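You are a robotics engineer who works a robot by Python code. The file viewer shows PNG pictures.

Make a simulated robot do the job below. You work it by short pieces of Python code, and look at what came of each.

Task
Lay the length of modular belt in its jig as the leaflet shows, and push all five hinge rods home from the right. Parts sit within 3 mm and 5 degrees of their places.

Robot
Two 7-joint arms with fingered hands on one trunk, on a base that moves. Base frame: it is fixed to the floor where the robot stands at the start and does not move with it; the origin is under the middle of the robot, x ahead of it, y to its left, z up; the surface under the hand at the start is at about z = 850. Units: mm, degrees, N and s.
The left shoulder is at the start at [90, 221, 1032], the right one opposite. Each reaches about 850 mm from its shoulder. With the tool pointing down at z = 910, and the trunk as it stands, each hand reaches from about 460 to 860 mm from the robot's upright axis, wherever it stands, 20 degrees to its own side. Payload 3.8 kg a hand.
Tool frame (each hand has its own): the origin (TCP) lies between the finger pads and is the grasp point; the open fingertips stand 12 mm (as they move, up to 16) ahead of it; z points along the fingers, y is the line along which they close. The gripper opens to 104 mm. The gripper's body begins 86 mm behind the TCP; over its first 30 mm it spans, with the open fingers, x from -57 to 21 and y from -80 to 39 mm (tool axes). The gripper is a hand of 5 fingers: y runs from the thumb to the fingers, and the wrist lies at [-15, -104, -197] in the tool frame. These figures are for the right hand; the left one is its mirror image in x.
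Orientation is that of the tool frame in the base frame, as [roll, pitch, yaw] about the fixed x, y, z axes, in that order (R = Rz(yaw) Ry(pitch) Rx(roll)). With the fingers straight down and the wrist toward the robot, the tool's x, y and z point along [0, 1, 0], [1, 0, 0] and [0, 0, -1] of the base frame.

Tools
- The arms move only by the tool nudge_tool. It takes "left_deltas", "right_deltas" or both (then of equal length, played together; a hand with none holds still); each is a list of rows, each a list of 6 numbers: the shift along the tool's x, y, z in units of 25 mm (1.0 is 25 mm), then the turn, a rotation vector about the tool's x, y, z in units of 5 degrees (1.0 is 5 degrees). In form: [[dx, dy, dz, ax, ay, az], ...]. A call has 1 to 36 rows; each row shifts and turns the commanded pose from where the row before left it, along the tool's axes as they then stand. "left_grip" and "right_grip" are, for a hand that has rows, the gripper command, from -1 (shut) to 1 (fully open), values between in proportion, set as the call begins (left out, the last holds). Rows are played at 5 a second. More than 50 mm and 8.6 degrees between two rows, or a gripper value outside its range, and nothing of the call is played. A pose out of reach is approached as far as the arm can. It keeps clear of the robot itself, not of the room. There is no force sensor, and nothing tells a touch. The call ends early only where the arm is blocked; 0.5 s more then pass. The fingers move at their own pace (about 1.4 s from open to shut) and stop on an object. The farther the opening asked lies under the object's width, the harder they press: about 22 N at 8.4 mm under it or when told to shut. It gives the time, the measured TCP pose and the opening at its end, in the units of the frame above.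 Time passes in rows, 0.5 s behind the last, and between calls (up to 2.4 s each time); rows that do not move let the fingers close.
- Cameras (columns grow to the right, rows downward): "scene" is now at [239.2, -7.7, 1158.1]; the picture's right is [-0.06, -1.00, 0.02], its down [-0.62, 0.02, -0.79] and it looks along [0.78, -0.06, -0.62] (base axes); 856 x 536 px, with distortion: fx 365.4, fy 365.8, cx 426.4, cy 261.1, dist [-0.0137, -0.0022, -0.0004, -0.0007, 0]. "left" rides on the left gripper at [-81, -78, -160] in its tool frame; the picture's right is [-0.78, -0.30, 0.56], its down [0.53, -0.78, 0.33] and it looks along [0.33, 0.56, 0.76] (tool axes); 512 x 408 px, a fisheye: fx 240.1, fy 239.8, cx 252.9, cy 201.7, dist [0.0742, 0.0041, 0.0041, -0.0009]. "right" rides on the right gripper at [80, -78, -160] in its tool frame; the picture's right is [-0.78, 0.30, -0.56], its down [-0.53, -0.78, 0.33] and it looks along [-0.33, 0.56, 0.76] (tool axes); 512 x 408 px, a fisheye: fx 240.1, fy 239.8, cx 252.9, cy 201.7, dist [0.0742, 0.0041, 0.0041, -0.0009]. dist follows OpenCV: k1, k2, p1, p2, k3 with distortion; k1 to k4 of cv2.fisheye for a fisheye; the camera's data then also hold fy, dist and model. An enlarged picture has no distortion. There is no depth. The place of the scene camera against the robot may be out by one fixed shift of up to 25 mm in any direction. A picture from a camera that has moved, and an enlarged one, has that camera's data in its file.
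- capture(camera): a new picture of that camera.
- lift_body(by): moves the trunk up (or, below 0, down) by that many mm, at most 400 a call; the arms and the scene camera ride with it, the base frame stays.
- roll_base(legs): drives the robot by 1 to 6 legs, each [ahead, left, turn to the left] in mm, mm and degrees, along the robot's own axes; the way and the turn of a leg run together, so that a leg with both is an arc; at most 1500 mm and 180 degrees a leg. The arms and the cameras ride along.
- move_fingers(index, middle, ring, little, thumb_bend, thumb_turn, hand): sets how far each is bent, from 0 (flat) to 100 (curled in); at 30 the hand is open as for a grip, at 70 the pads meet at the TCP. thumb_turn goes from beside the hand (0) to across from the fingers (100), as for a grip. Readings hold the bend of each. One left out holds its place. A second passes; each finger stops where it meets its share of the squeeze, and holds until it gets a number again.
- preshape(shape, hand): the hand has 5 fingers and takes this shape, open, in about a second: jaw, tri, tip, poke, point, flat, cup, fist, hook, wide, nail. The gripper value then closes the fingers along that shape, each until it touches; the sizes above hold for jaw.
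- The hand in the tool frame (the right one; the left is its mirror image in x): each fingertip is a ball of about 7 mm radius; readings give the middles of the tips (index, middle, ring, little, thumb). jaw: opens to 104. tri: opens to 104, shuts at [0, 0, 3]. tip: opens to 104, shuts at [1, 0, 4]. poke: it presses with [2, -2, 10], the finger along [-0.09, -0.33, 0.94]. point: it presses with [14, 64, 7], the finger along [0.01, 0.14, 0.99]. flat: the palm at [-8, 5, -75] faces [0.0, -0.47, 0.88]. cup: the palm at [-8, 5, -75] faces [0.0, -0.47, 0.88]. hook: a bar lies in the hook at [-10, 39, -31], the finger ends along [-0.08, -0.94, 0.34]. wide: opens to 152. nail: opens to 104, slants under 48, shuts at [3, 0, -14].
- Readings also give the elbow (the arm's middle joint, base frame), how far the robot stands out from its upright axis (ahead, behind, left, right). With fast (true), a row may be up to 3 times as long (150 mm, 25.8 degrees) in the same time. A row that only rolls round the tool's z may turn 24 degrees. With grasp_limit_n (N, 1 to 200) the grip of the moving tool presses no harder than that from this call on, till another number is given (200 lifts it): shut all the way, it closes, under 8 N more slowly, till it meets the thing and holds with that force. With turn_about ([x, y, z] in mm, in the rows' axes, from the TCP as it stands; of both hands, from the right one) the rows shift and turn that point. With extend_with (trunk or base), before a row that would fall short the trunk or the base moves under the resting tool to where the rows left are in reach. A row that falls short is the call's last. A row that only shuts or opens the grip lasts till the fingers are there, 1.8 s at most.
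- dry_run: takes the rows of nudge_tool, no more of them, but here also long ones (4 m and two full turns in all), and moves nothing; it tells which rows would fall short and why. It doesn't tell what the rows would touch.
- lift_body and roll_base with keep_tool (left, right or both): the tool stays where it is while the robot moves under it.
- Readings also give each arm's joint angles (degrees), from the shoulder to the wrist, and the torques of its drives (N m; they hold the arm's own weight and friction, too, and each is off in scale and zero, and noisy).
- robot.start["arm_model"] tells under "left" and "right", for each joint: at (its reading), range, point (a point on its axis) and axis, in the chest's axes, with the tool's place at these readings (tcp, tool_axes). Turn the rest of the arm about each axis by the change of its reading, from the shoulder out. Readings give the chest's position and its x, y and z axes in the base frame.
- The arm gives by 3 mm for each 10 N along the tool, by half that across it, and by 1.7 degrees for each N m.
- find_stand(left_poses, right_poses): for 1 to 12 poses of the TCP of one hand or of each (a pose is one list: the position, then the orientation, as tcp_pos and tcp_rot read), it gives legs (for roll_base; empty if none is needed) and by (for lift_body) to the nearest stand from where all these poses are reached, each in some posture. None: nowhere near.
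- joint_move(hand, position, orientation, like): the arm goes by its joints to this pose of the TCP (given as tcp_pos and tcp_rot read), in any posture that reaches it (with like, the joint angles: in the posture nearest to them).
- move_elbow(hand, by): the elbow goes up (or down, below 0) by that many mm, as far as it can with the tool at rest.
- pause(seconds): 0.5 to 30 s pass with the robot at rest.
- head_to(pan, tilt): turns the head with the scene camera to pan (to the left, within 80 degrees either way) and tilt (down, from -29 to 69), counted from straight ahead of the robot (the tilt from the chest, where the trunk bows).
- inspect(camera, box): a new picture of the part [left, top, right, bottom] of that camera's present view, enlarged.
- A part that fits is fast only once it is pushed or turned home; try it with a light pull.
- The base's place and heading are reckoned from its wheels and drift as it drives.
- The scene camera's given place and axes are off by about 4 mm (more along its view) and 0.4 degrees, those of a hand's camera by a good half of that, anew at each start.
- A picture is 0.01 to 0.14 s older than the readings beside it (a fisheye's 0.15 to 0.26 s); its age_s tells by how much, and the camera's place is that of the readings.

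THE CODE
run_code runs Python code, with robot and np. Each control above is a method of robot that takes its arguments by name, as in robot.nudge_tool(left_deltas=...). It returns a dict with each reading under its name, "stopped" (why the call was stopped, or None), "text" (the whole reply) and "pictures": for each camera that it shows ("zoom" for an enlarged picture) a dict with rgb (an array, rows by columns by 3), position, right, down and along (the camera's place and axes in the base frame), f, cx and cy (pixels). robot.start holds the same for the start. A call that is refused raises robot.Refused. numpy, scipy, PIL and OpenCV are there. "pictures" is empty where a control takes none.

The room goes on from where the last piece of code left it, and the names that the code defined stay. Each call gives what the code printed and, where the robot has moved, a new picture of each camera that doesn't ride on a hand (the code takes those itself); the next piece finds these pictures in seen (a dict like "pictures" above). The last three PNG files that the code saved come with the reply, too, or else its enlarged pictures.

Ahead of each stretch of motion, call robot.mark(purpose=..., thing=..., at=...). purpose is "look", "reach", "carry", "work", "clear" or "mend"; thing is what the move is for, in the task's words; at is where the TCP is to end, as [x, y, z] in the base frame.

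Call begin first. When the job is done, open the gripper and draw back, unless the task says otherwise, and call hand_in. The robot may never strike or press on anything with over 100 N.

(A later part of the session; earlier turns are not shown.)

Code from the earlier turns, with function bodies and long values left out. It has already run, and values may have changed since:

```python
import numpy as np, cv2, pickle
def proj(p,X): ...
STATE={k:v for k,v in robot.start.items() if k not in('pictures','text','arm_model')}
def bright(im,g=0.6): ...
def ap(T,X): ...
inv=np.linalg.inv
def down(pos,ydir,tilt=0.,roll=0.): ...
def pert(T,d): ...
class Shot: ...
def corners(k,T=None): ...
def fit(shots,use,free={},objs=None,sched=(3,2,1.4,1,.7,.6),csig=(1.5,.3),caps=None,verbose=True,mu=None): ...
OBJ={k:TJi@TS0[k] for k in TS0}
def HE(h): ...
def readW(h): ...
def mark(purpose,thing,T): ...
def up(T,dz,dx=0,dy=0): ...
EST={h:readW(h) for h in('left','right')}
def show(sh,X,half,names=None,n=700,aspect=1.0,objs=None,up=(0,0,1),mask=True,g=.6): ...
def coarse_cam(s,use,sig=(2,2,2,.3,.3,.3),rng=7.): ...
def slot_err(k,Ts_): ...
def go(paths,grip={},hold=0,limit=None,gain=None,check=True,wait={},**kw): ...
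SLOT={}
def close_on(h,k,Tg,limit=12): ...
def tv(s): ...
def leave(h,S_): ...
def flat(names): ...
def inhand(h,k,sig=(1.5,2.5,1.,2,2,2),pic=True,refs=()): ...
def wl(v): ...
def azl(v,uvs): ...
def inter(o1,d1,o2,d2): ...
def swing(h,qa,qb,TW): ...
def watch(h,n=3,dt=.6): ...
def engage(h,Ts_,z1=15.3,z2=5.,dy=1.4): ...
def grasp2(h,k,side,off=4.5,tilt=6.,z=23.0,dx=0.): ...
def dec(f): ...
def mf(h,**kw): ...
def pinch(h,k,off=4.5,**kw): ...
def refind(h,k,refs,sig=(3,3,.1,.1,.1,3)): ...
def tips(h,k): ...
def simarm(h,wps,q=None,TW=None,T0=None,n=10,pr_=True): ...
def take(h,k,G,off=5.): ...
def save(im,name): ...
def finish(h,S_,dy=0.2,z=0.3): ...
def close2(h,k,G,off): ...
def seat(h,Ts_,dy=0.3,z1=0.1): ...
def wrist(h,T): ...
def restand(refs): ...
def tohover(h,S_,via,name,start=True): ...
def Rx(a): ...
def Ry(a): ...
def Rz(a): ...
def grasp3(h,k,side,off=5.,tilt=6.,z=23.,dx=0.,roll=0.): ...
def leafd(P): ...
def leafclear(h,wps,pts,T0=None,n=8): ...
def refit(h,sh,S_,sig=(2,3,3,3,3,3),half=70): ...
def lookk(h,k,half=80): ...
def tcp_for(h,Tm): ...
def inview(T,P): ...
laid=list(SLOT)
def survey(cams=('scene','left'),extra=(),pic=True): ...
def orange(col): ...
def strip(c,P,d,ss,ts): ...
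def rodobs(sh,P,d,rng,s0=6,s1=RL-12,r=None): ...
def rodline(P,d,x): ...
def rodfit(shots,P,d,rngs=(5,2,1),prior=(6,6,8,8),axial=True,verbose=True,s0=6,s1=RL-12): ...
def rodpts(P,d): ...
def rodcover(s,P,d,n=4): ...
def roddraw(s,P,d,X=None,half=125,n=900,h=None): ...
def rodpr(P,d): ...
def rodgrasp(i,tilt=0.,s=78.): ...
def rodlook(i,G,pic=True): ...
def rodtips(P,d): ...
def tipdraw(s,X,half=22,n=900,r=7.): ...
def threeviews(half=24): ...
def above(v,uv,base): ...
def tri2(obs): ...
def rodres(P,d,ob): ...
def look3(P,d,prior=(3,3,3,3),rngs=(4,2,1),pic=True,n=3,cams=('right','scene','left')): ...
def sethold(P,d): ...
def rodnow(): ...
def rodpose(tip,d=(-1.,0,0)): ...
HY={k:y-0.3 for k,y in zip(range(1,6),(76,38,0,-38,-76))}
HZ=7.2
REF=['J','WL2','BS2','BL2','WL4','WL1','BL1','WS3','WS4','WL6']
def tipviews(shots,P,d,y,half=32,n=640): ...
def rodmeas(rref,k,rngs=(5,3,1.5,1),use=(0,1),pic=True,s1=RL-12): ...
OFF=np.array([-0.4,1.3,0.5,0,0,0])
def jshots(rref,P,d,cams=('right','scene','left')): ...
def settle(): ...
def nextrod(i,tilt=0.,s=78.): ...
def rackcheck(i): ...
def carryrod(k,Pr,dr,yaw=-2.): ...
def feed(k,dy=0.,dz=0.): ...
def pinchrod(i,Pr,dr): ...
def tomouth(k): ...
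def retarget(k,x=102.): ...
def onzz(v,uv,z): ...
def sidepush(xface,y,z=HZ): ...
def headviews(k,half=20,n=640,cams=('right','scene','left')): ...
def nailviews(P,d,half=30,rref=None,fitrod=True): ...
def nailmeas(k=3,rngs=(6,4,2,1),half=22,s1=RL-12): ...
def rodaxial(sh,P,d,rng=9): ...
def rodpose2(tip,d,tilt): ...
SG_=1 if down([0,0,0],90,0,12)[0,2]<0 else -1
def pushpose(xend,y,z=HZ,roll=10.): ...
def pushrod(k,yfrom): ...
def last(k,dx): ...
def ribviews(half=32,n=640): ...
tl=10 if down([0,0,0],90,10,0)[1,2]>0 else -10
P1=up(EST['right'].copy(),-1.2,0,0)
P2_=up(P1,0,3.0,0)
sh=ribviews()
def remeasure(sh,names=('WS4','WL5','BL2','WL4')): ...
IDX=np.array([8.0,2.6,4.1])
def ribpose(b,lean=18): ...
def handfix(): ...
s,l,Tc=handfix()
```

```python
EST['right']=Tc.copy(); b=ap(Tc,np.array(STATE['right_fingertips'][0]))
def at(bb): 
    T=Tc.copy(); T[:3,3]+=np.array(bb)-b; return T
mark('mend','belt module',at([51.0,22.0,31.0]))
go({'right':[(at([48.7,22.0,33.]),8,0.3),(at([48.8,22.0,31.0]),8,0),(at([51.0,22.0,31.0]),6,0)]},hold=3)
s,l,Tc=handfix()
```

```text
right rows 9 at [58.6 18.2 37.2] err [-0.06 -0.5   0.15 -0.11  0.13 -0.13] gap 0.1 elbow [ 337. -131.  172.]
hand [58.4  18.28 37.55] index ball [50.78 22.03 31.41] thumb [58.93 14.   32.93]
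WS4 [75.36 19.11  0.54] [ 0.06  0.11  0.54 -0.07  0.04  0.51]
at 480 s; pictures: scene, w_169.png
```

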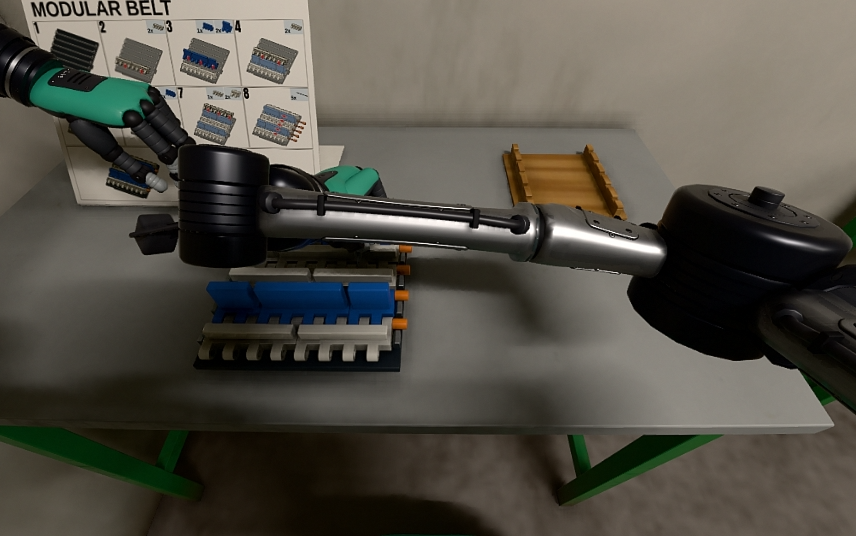

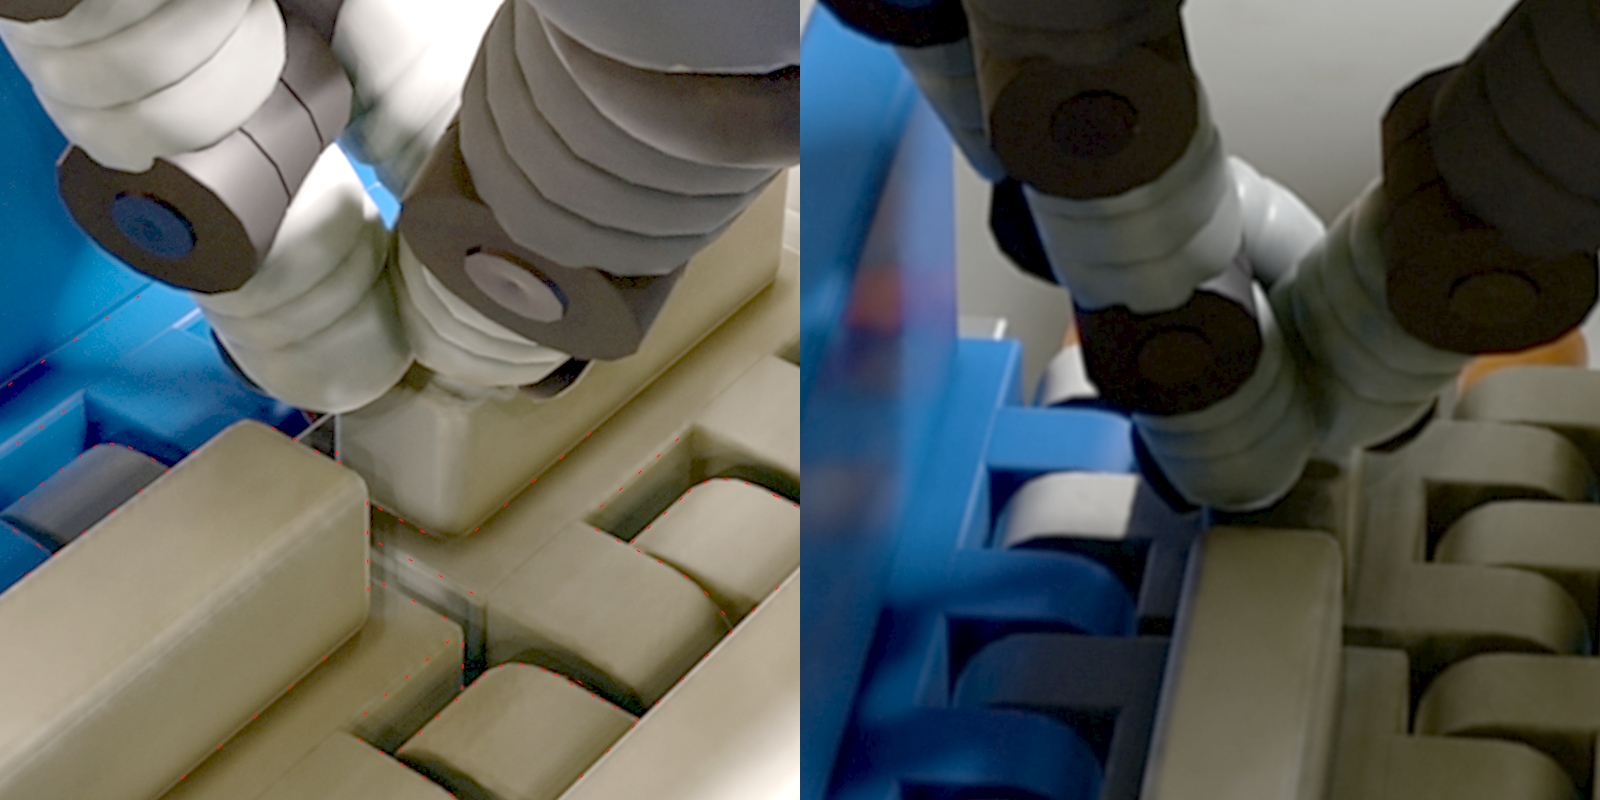

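```python
EST['right']=Tc.copy()
Tend=down([215,-20,135],90,0,0)
mark('clear','belt module',Tend)
U1=up(Tc.copy(),8,-0.6,-0.5); U2=down([75,8,98],90,tl*0.7,-SG_*10)
go({'right':[(U1,30,2),(U2,120,0)]},wait=False) if 'wait' in go.__code__.co_varnames else go({'right':[(U1,30,2),(U2,120,0)]})
go({'right':[(Tend,130,0)]},grip={'right':104},hold=3)
ss=survey()
```

```text
Traceback (most recent call last):
  File "code291", line 5, in <module>
    go({'right':[(U1,30,2),(U2,120,0)]},wait=False) if 'wait' in go.__code__.co_varnames else go({'right':[(U1,30,2),(U2,120,0)]})
    ~~^^^^^^^^^^^^^^^^^^^^^^^^^^^^^^^^^^^^^^^^^^^^^
AttributeError: 'bool' object has no attribute 'get'
at 480 s; pictures: none, as the robot has not moved
```

```python
EST['right']=Tc.copy()
mark('clear','belt module',Tend)
go({'right':[(U1,30,2),(U2,120,0)]})
go({'right':[(Tend,130,0)]},grip={'right':104},hold=3)
ss=survey()
```

```text
right rows 6 at [75.  8. 98.] err [-0.89 -1.62  0.5   0.19 -0.18 -0.42] gap 0.1 elbow [ 379. -119.  222.]
right rows 11 at [215. -20. 135.] err [-0.48 -2.29  0.7   0.    0.   -0.39] gap 99.9 elbow [ 547. -173.  258.]
WL1 x -49.99 [ 0.01 -0.26  0.59  0.16  0.06 -0.01]
WL2 x 49.48 [-0.32 -0.23  0.49 -0.08 -0.01  0.15]
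BS1 x -75.68 [-0.58 -0.26  0.44  0.1   0.2   0.29]
BL3 x -0.24 [-0.24 -0.31  0.54  0.04  0.1   0.06]
BS2 x 74.52 [-0.43 -0.26  0.38 -0.14 -0.02  0.79]
WL3 x -49.97 [-0.02  0.09  0.42  0.03  0.12  0.17]
WL4 x 49.54 [-0.61 -0.16  0.39 -0.04  0.04  0.35]
WS2 x -75.59 [-0.59 -0.37  0.55  0.23  0.27  0.18]
WS4 x 75.64 [0.34 0.04 0.43 0.13 0.01 0.3 ]
WL5 x -1.17 [-1.27 -0.33  0.44  0.24  0.03  0.2 ]
BL1 x -50.46 [-0.36 -0.5   0.48 -0.18 -0.   -0.14]
BL2 x 49.35 [-0.9  -0.13  0.48 -0.08 -0.04  0.15]
WL6 x 0.22 [ 0.08 -0.08  0.63  0.07  0.14 -0.09]
WS3 x 75.26 [-0.09 -0.03  0.54 -0.    0.32  0.01]
WS1 x -74.42 [ 0.63  0.22  0.61  0.37 -0.06  0.  ]
at 484 s; pictures: scene, sv_170.png
```

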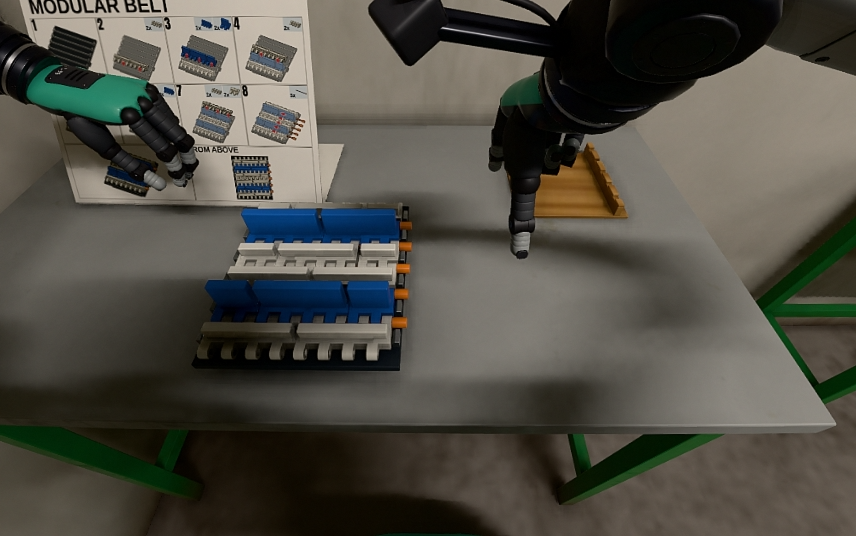

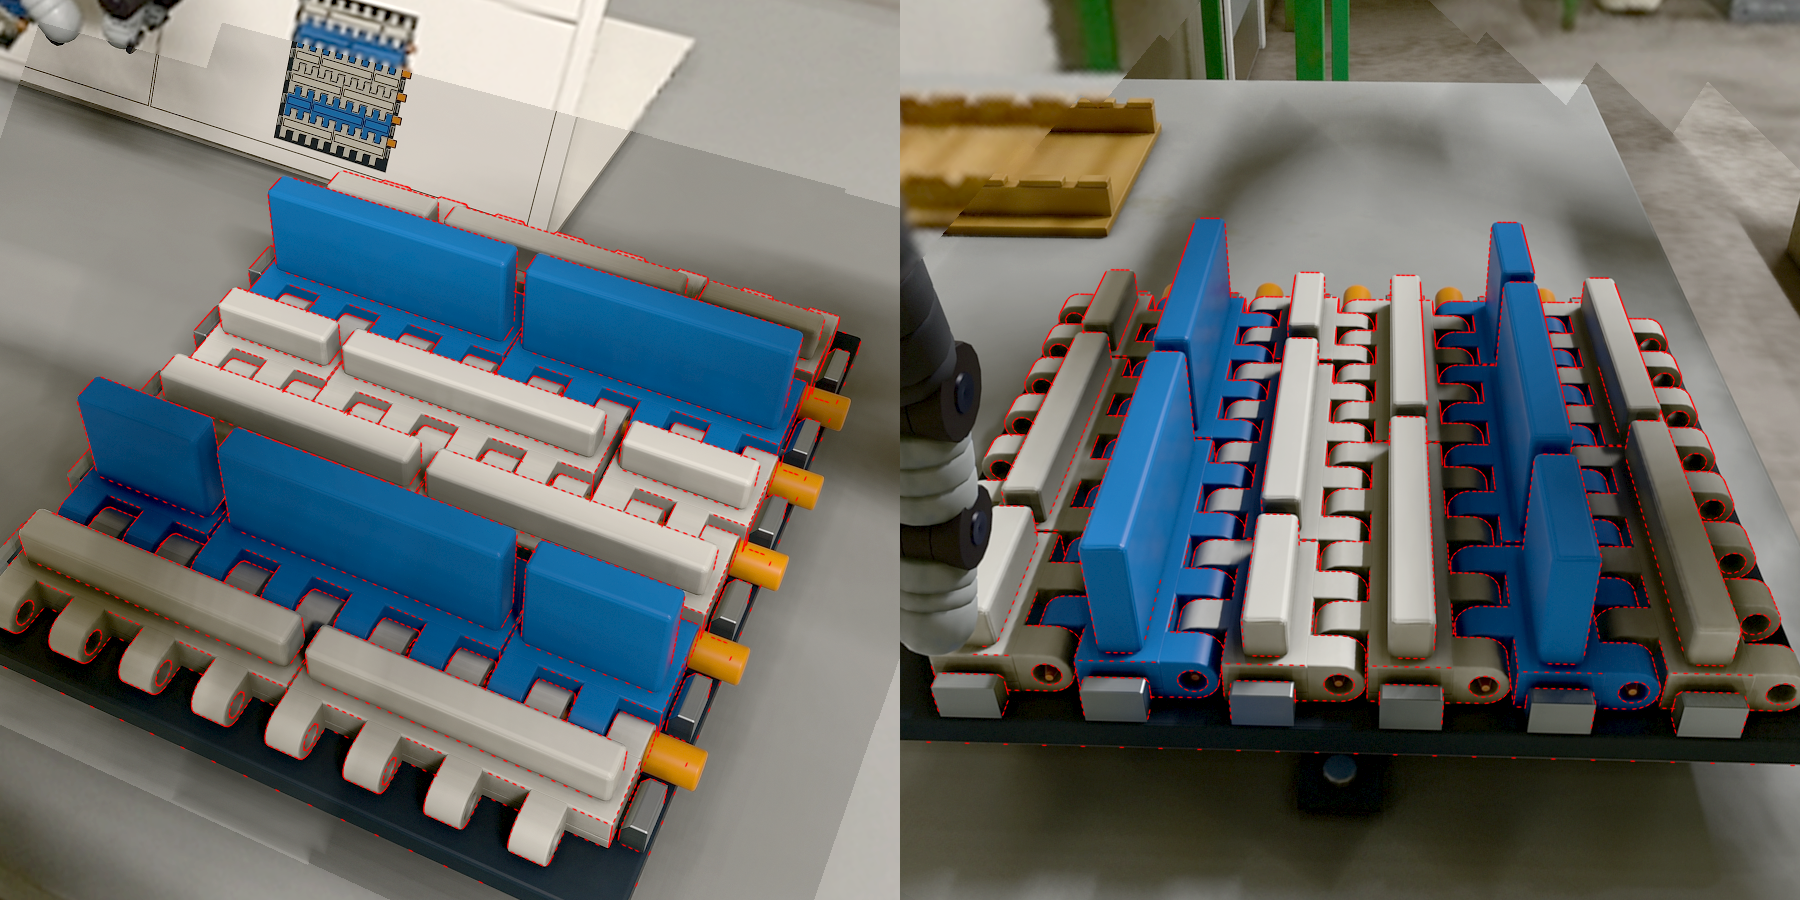

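```python
r=Shot('right'); r.T=pert(readW('right'),OFF)@HE('right'); r.T0=r.T.copy()
for j in laid: r.cover(corners(j),tile=(100,100))
fit([r],['J']+laid,sched=(3,2,1.2,.7,.5),verbose=False)
rows=[]
for s in (r,ss[0]):
    ims=[]
    for k in (1,2,3,4,5):
        X=np.array([106.,HY[k],HZ]); s.cover(np.array([X+[a,b,c] for a in(-14,14) for b in(-12,12) for c in(-8,8)]),tile=(85,68) if s is r else (143,90))
        v=s.view(X,16,380); im=bright(v['rgb'],.6).copy()
        for x_,col in ((99.45,(0,255,255)),(115.45,(0,255,255))):
            a=np.linspace(0,2*np.pi,25); q=proj(v,np.stack([np.full(25,x_),HY[k]+6.5*np.cos(a),HZ+6.5*np.sin(a)],1))
            for p in q: cv2.circle(im,tuple(np.round(p).astype(int)),1,col,-1)
        cv2.putText(im,'rod %d'%k,(8,24),0,.7,(255,255,0),2); ims.append(im)
    rows.append(np.hstack(ims))
save(np.vstack(rows),'heads.png')
z=robot.inspect(camera='scene',box=[200,140,306,206])['pictures']['zoom']['rgb']
r.cover(np.array([[a,b,c] for a in(-115,0,125) for b in(-130,0,130) for c in(0,50)]),tile=(135,135))
top=r.view(np.array([5.,0,10]),150,800)['rgb']
save(np.hstack([cv2.resize(z,(int(z.shape[1]*800/z.shape[0]),800),interpolation=cv2.INTER_CUBIC)[:,250:1050],top]),'cmp.png')
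```

```text
at 484 s; pictures: heads_171.png, cmp_172.png
```

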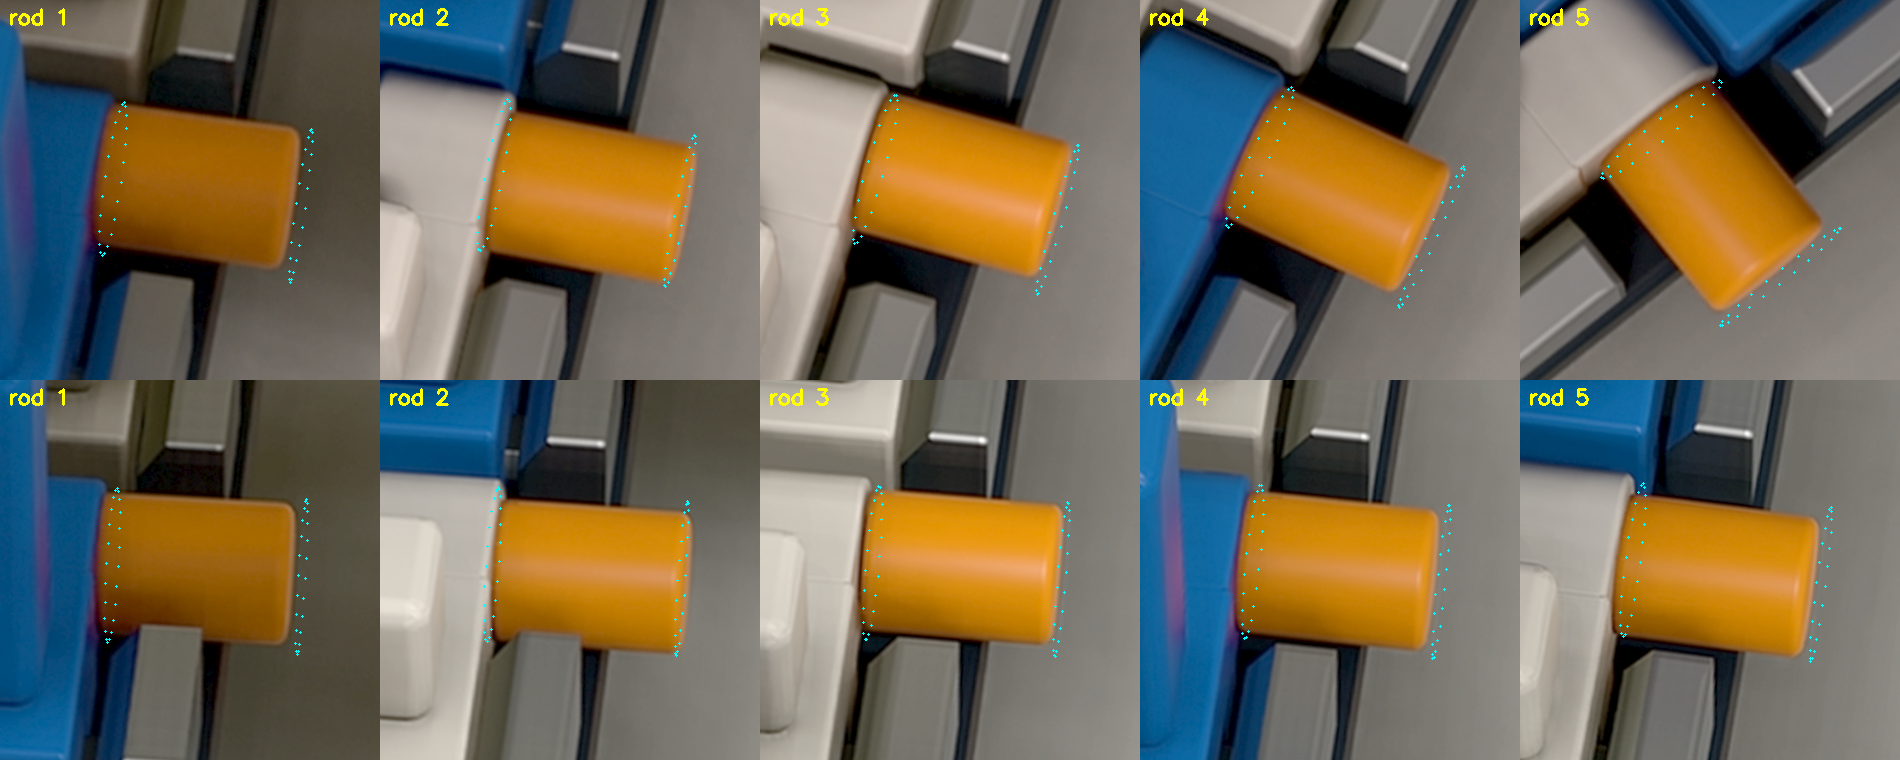

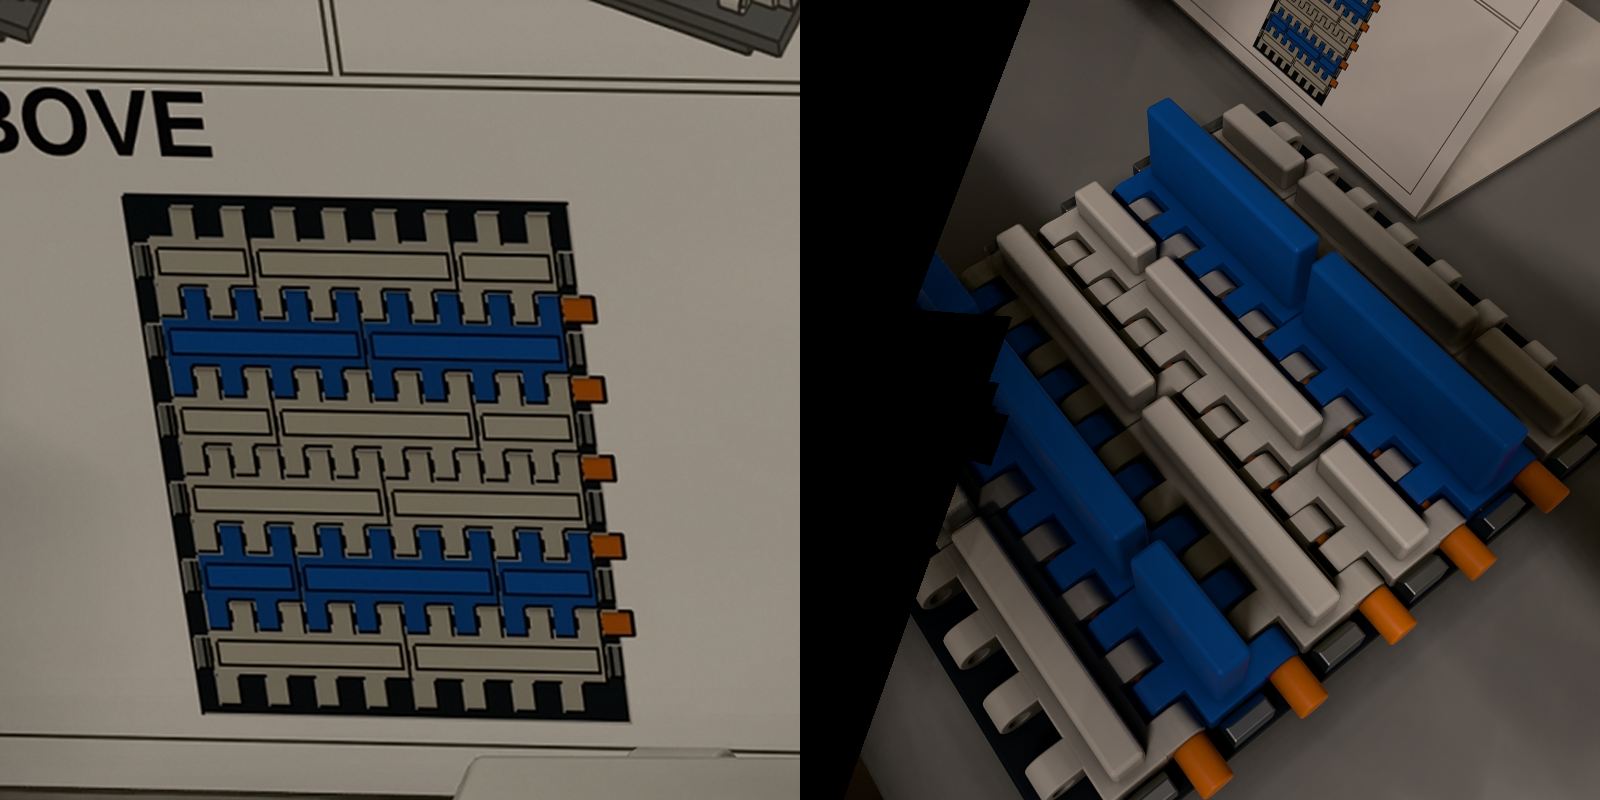

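```python
TL=down([-215,40,135],0,-15)
print(EST['left'][:3,3].round(1),STATE['left_finger_gap'],STATE['left_shape'])
mark('clear','modular belt',TL)
go({'left':[(TL,60,0)]},grip={'left':104},hold=3)
print(STATE['left_finger_gap'],STATE['right_finger_gap'])
ss=survey(cams=('scene',),pic=False)
save(show(ss[0],[0,0,10],160,n=1000,aspect=1.),'fin.png')
```

```text
[-172.5   69.6   89.9] 19.6 fingers
left rows 10 at [-215.   40.  135.] err [ 0.29 -1.18  0.1  -0.1   0.2  -0.09] gap 98.1 elbow [-323. -258.  212.]
98.1 99.9
WL1 x -49.71 [ 0.29 -0.49  0.98  0.25 -0.1  -0.14]
WL2 x 49.41 [-0.39 -0.28  0.33 -0.23 -0.02  0.18]
BS1 x -75.72 [-0.62 -0.23  0.31  0.07  0.2   0.22]
BL3 x -0.14 [-0.14 -0.5   0.74  0.06  0.04  0.03]
BS2 x 74.54 [-0.41 -0.42  0.64 -0.06 -0.07  0.85]
WL3 x -50.00 [-0.05  0.1   0.29  0.5   0.15  0.14]
WL4 x 49.53 [-0.62 -0.22  0.3   0.59  0.11  0.37]
WS2 x -75.56 [-0.56 -0.42  0.59  0.08  0.31  0.29]
WS4 x 75.61 [ 0.31 -0.03  0.48  0.22  0.08  0.35]
WL5 x -1.21 [-1.31 -0.21  0.33  0.27  0.02  0.16]
BL1 x -50.50 [-0.4  -0.38  0.52  0.16 -0.02 -0.07]
BL2 x 49.38 [-0.87 -0.24  0.64 -0.01 -0.09  0.32]
WL6 x 0.22 [ 0.08 -0.04  0.64  0.19  0.16 -0.09]
WS3 x 75.31 [-0.04 -0.01  0.66  0.27  0.28  0.15]
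WS1 x -74.53 [ 0.52  0.46  0.86 -0.27  0.11 -0.36]
at 486 s; pictures: scene, fin_173.png
```

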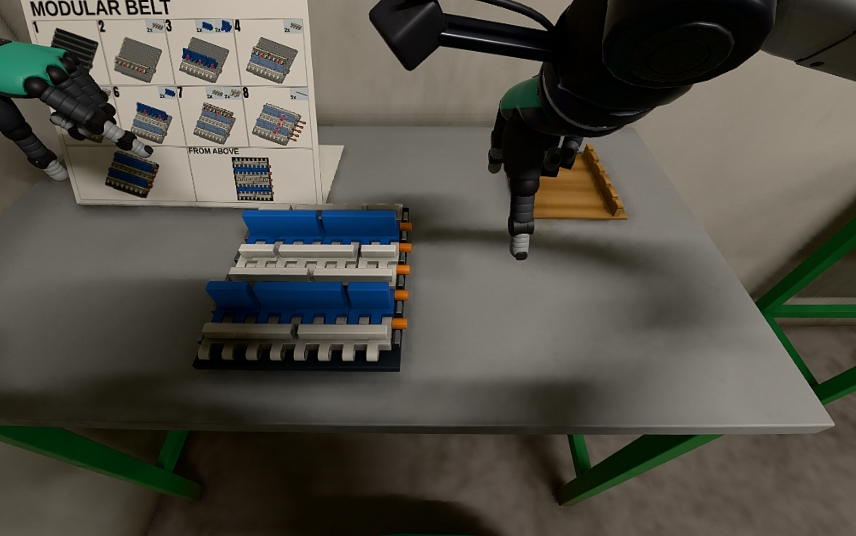

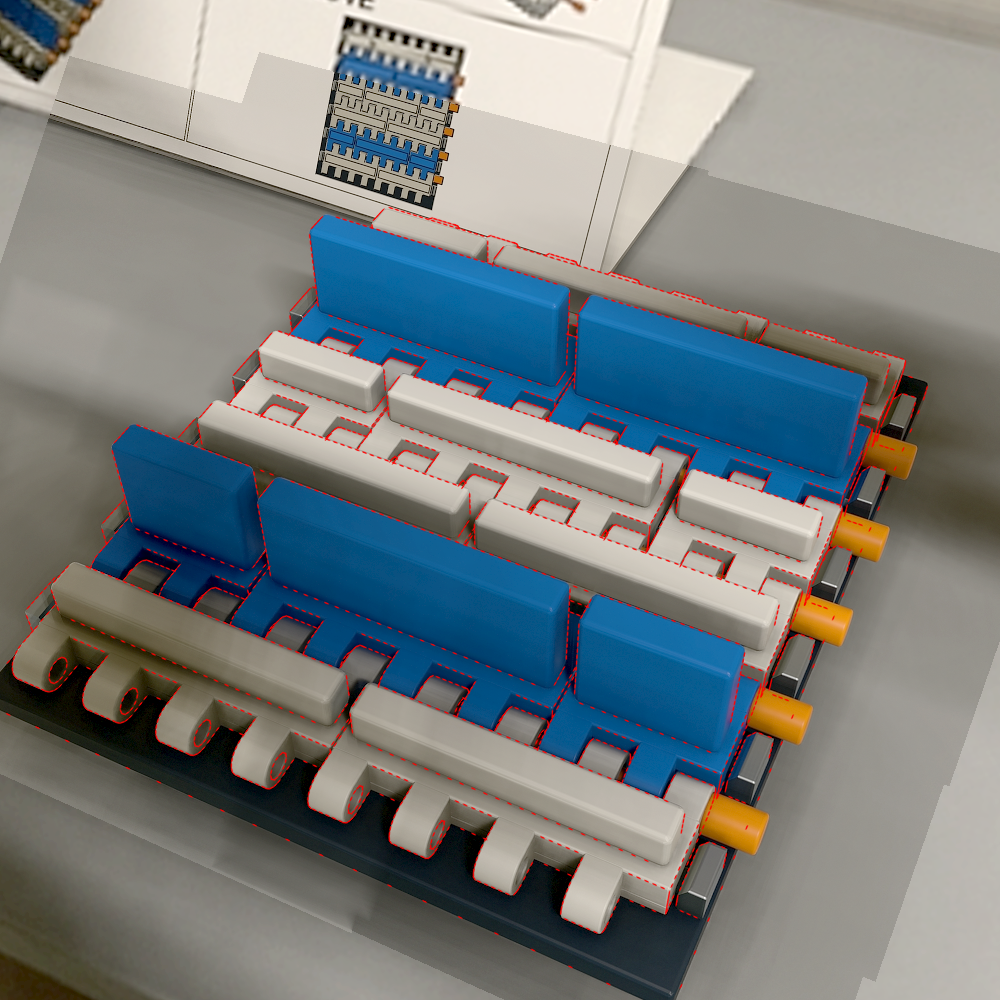

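Request:
hand_in()

```text
Handed in.
```

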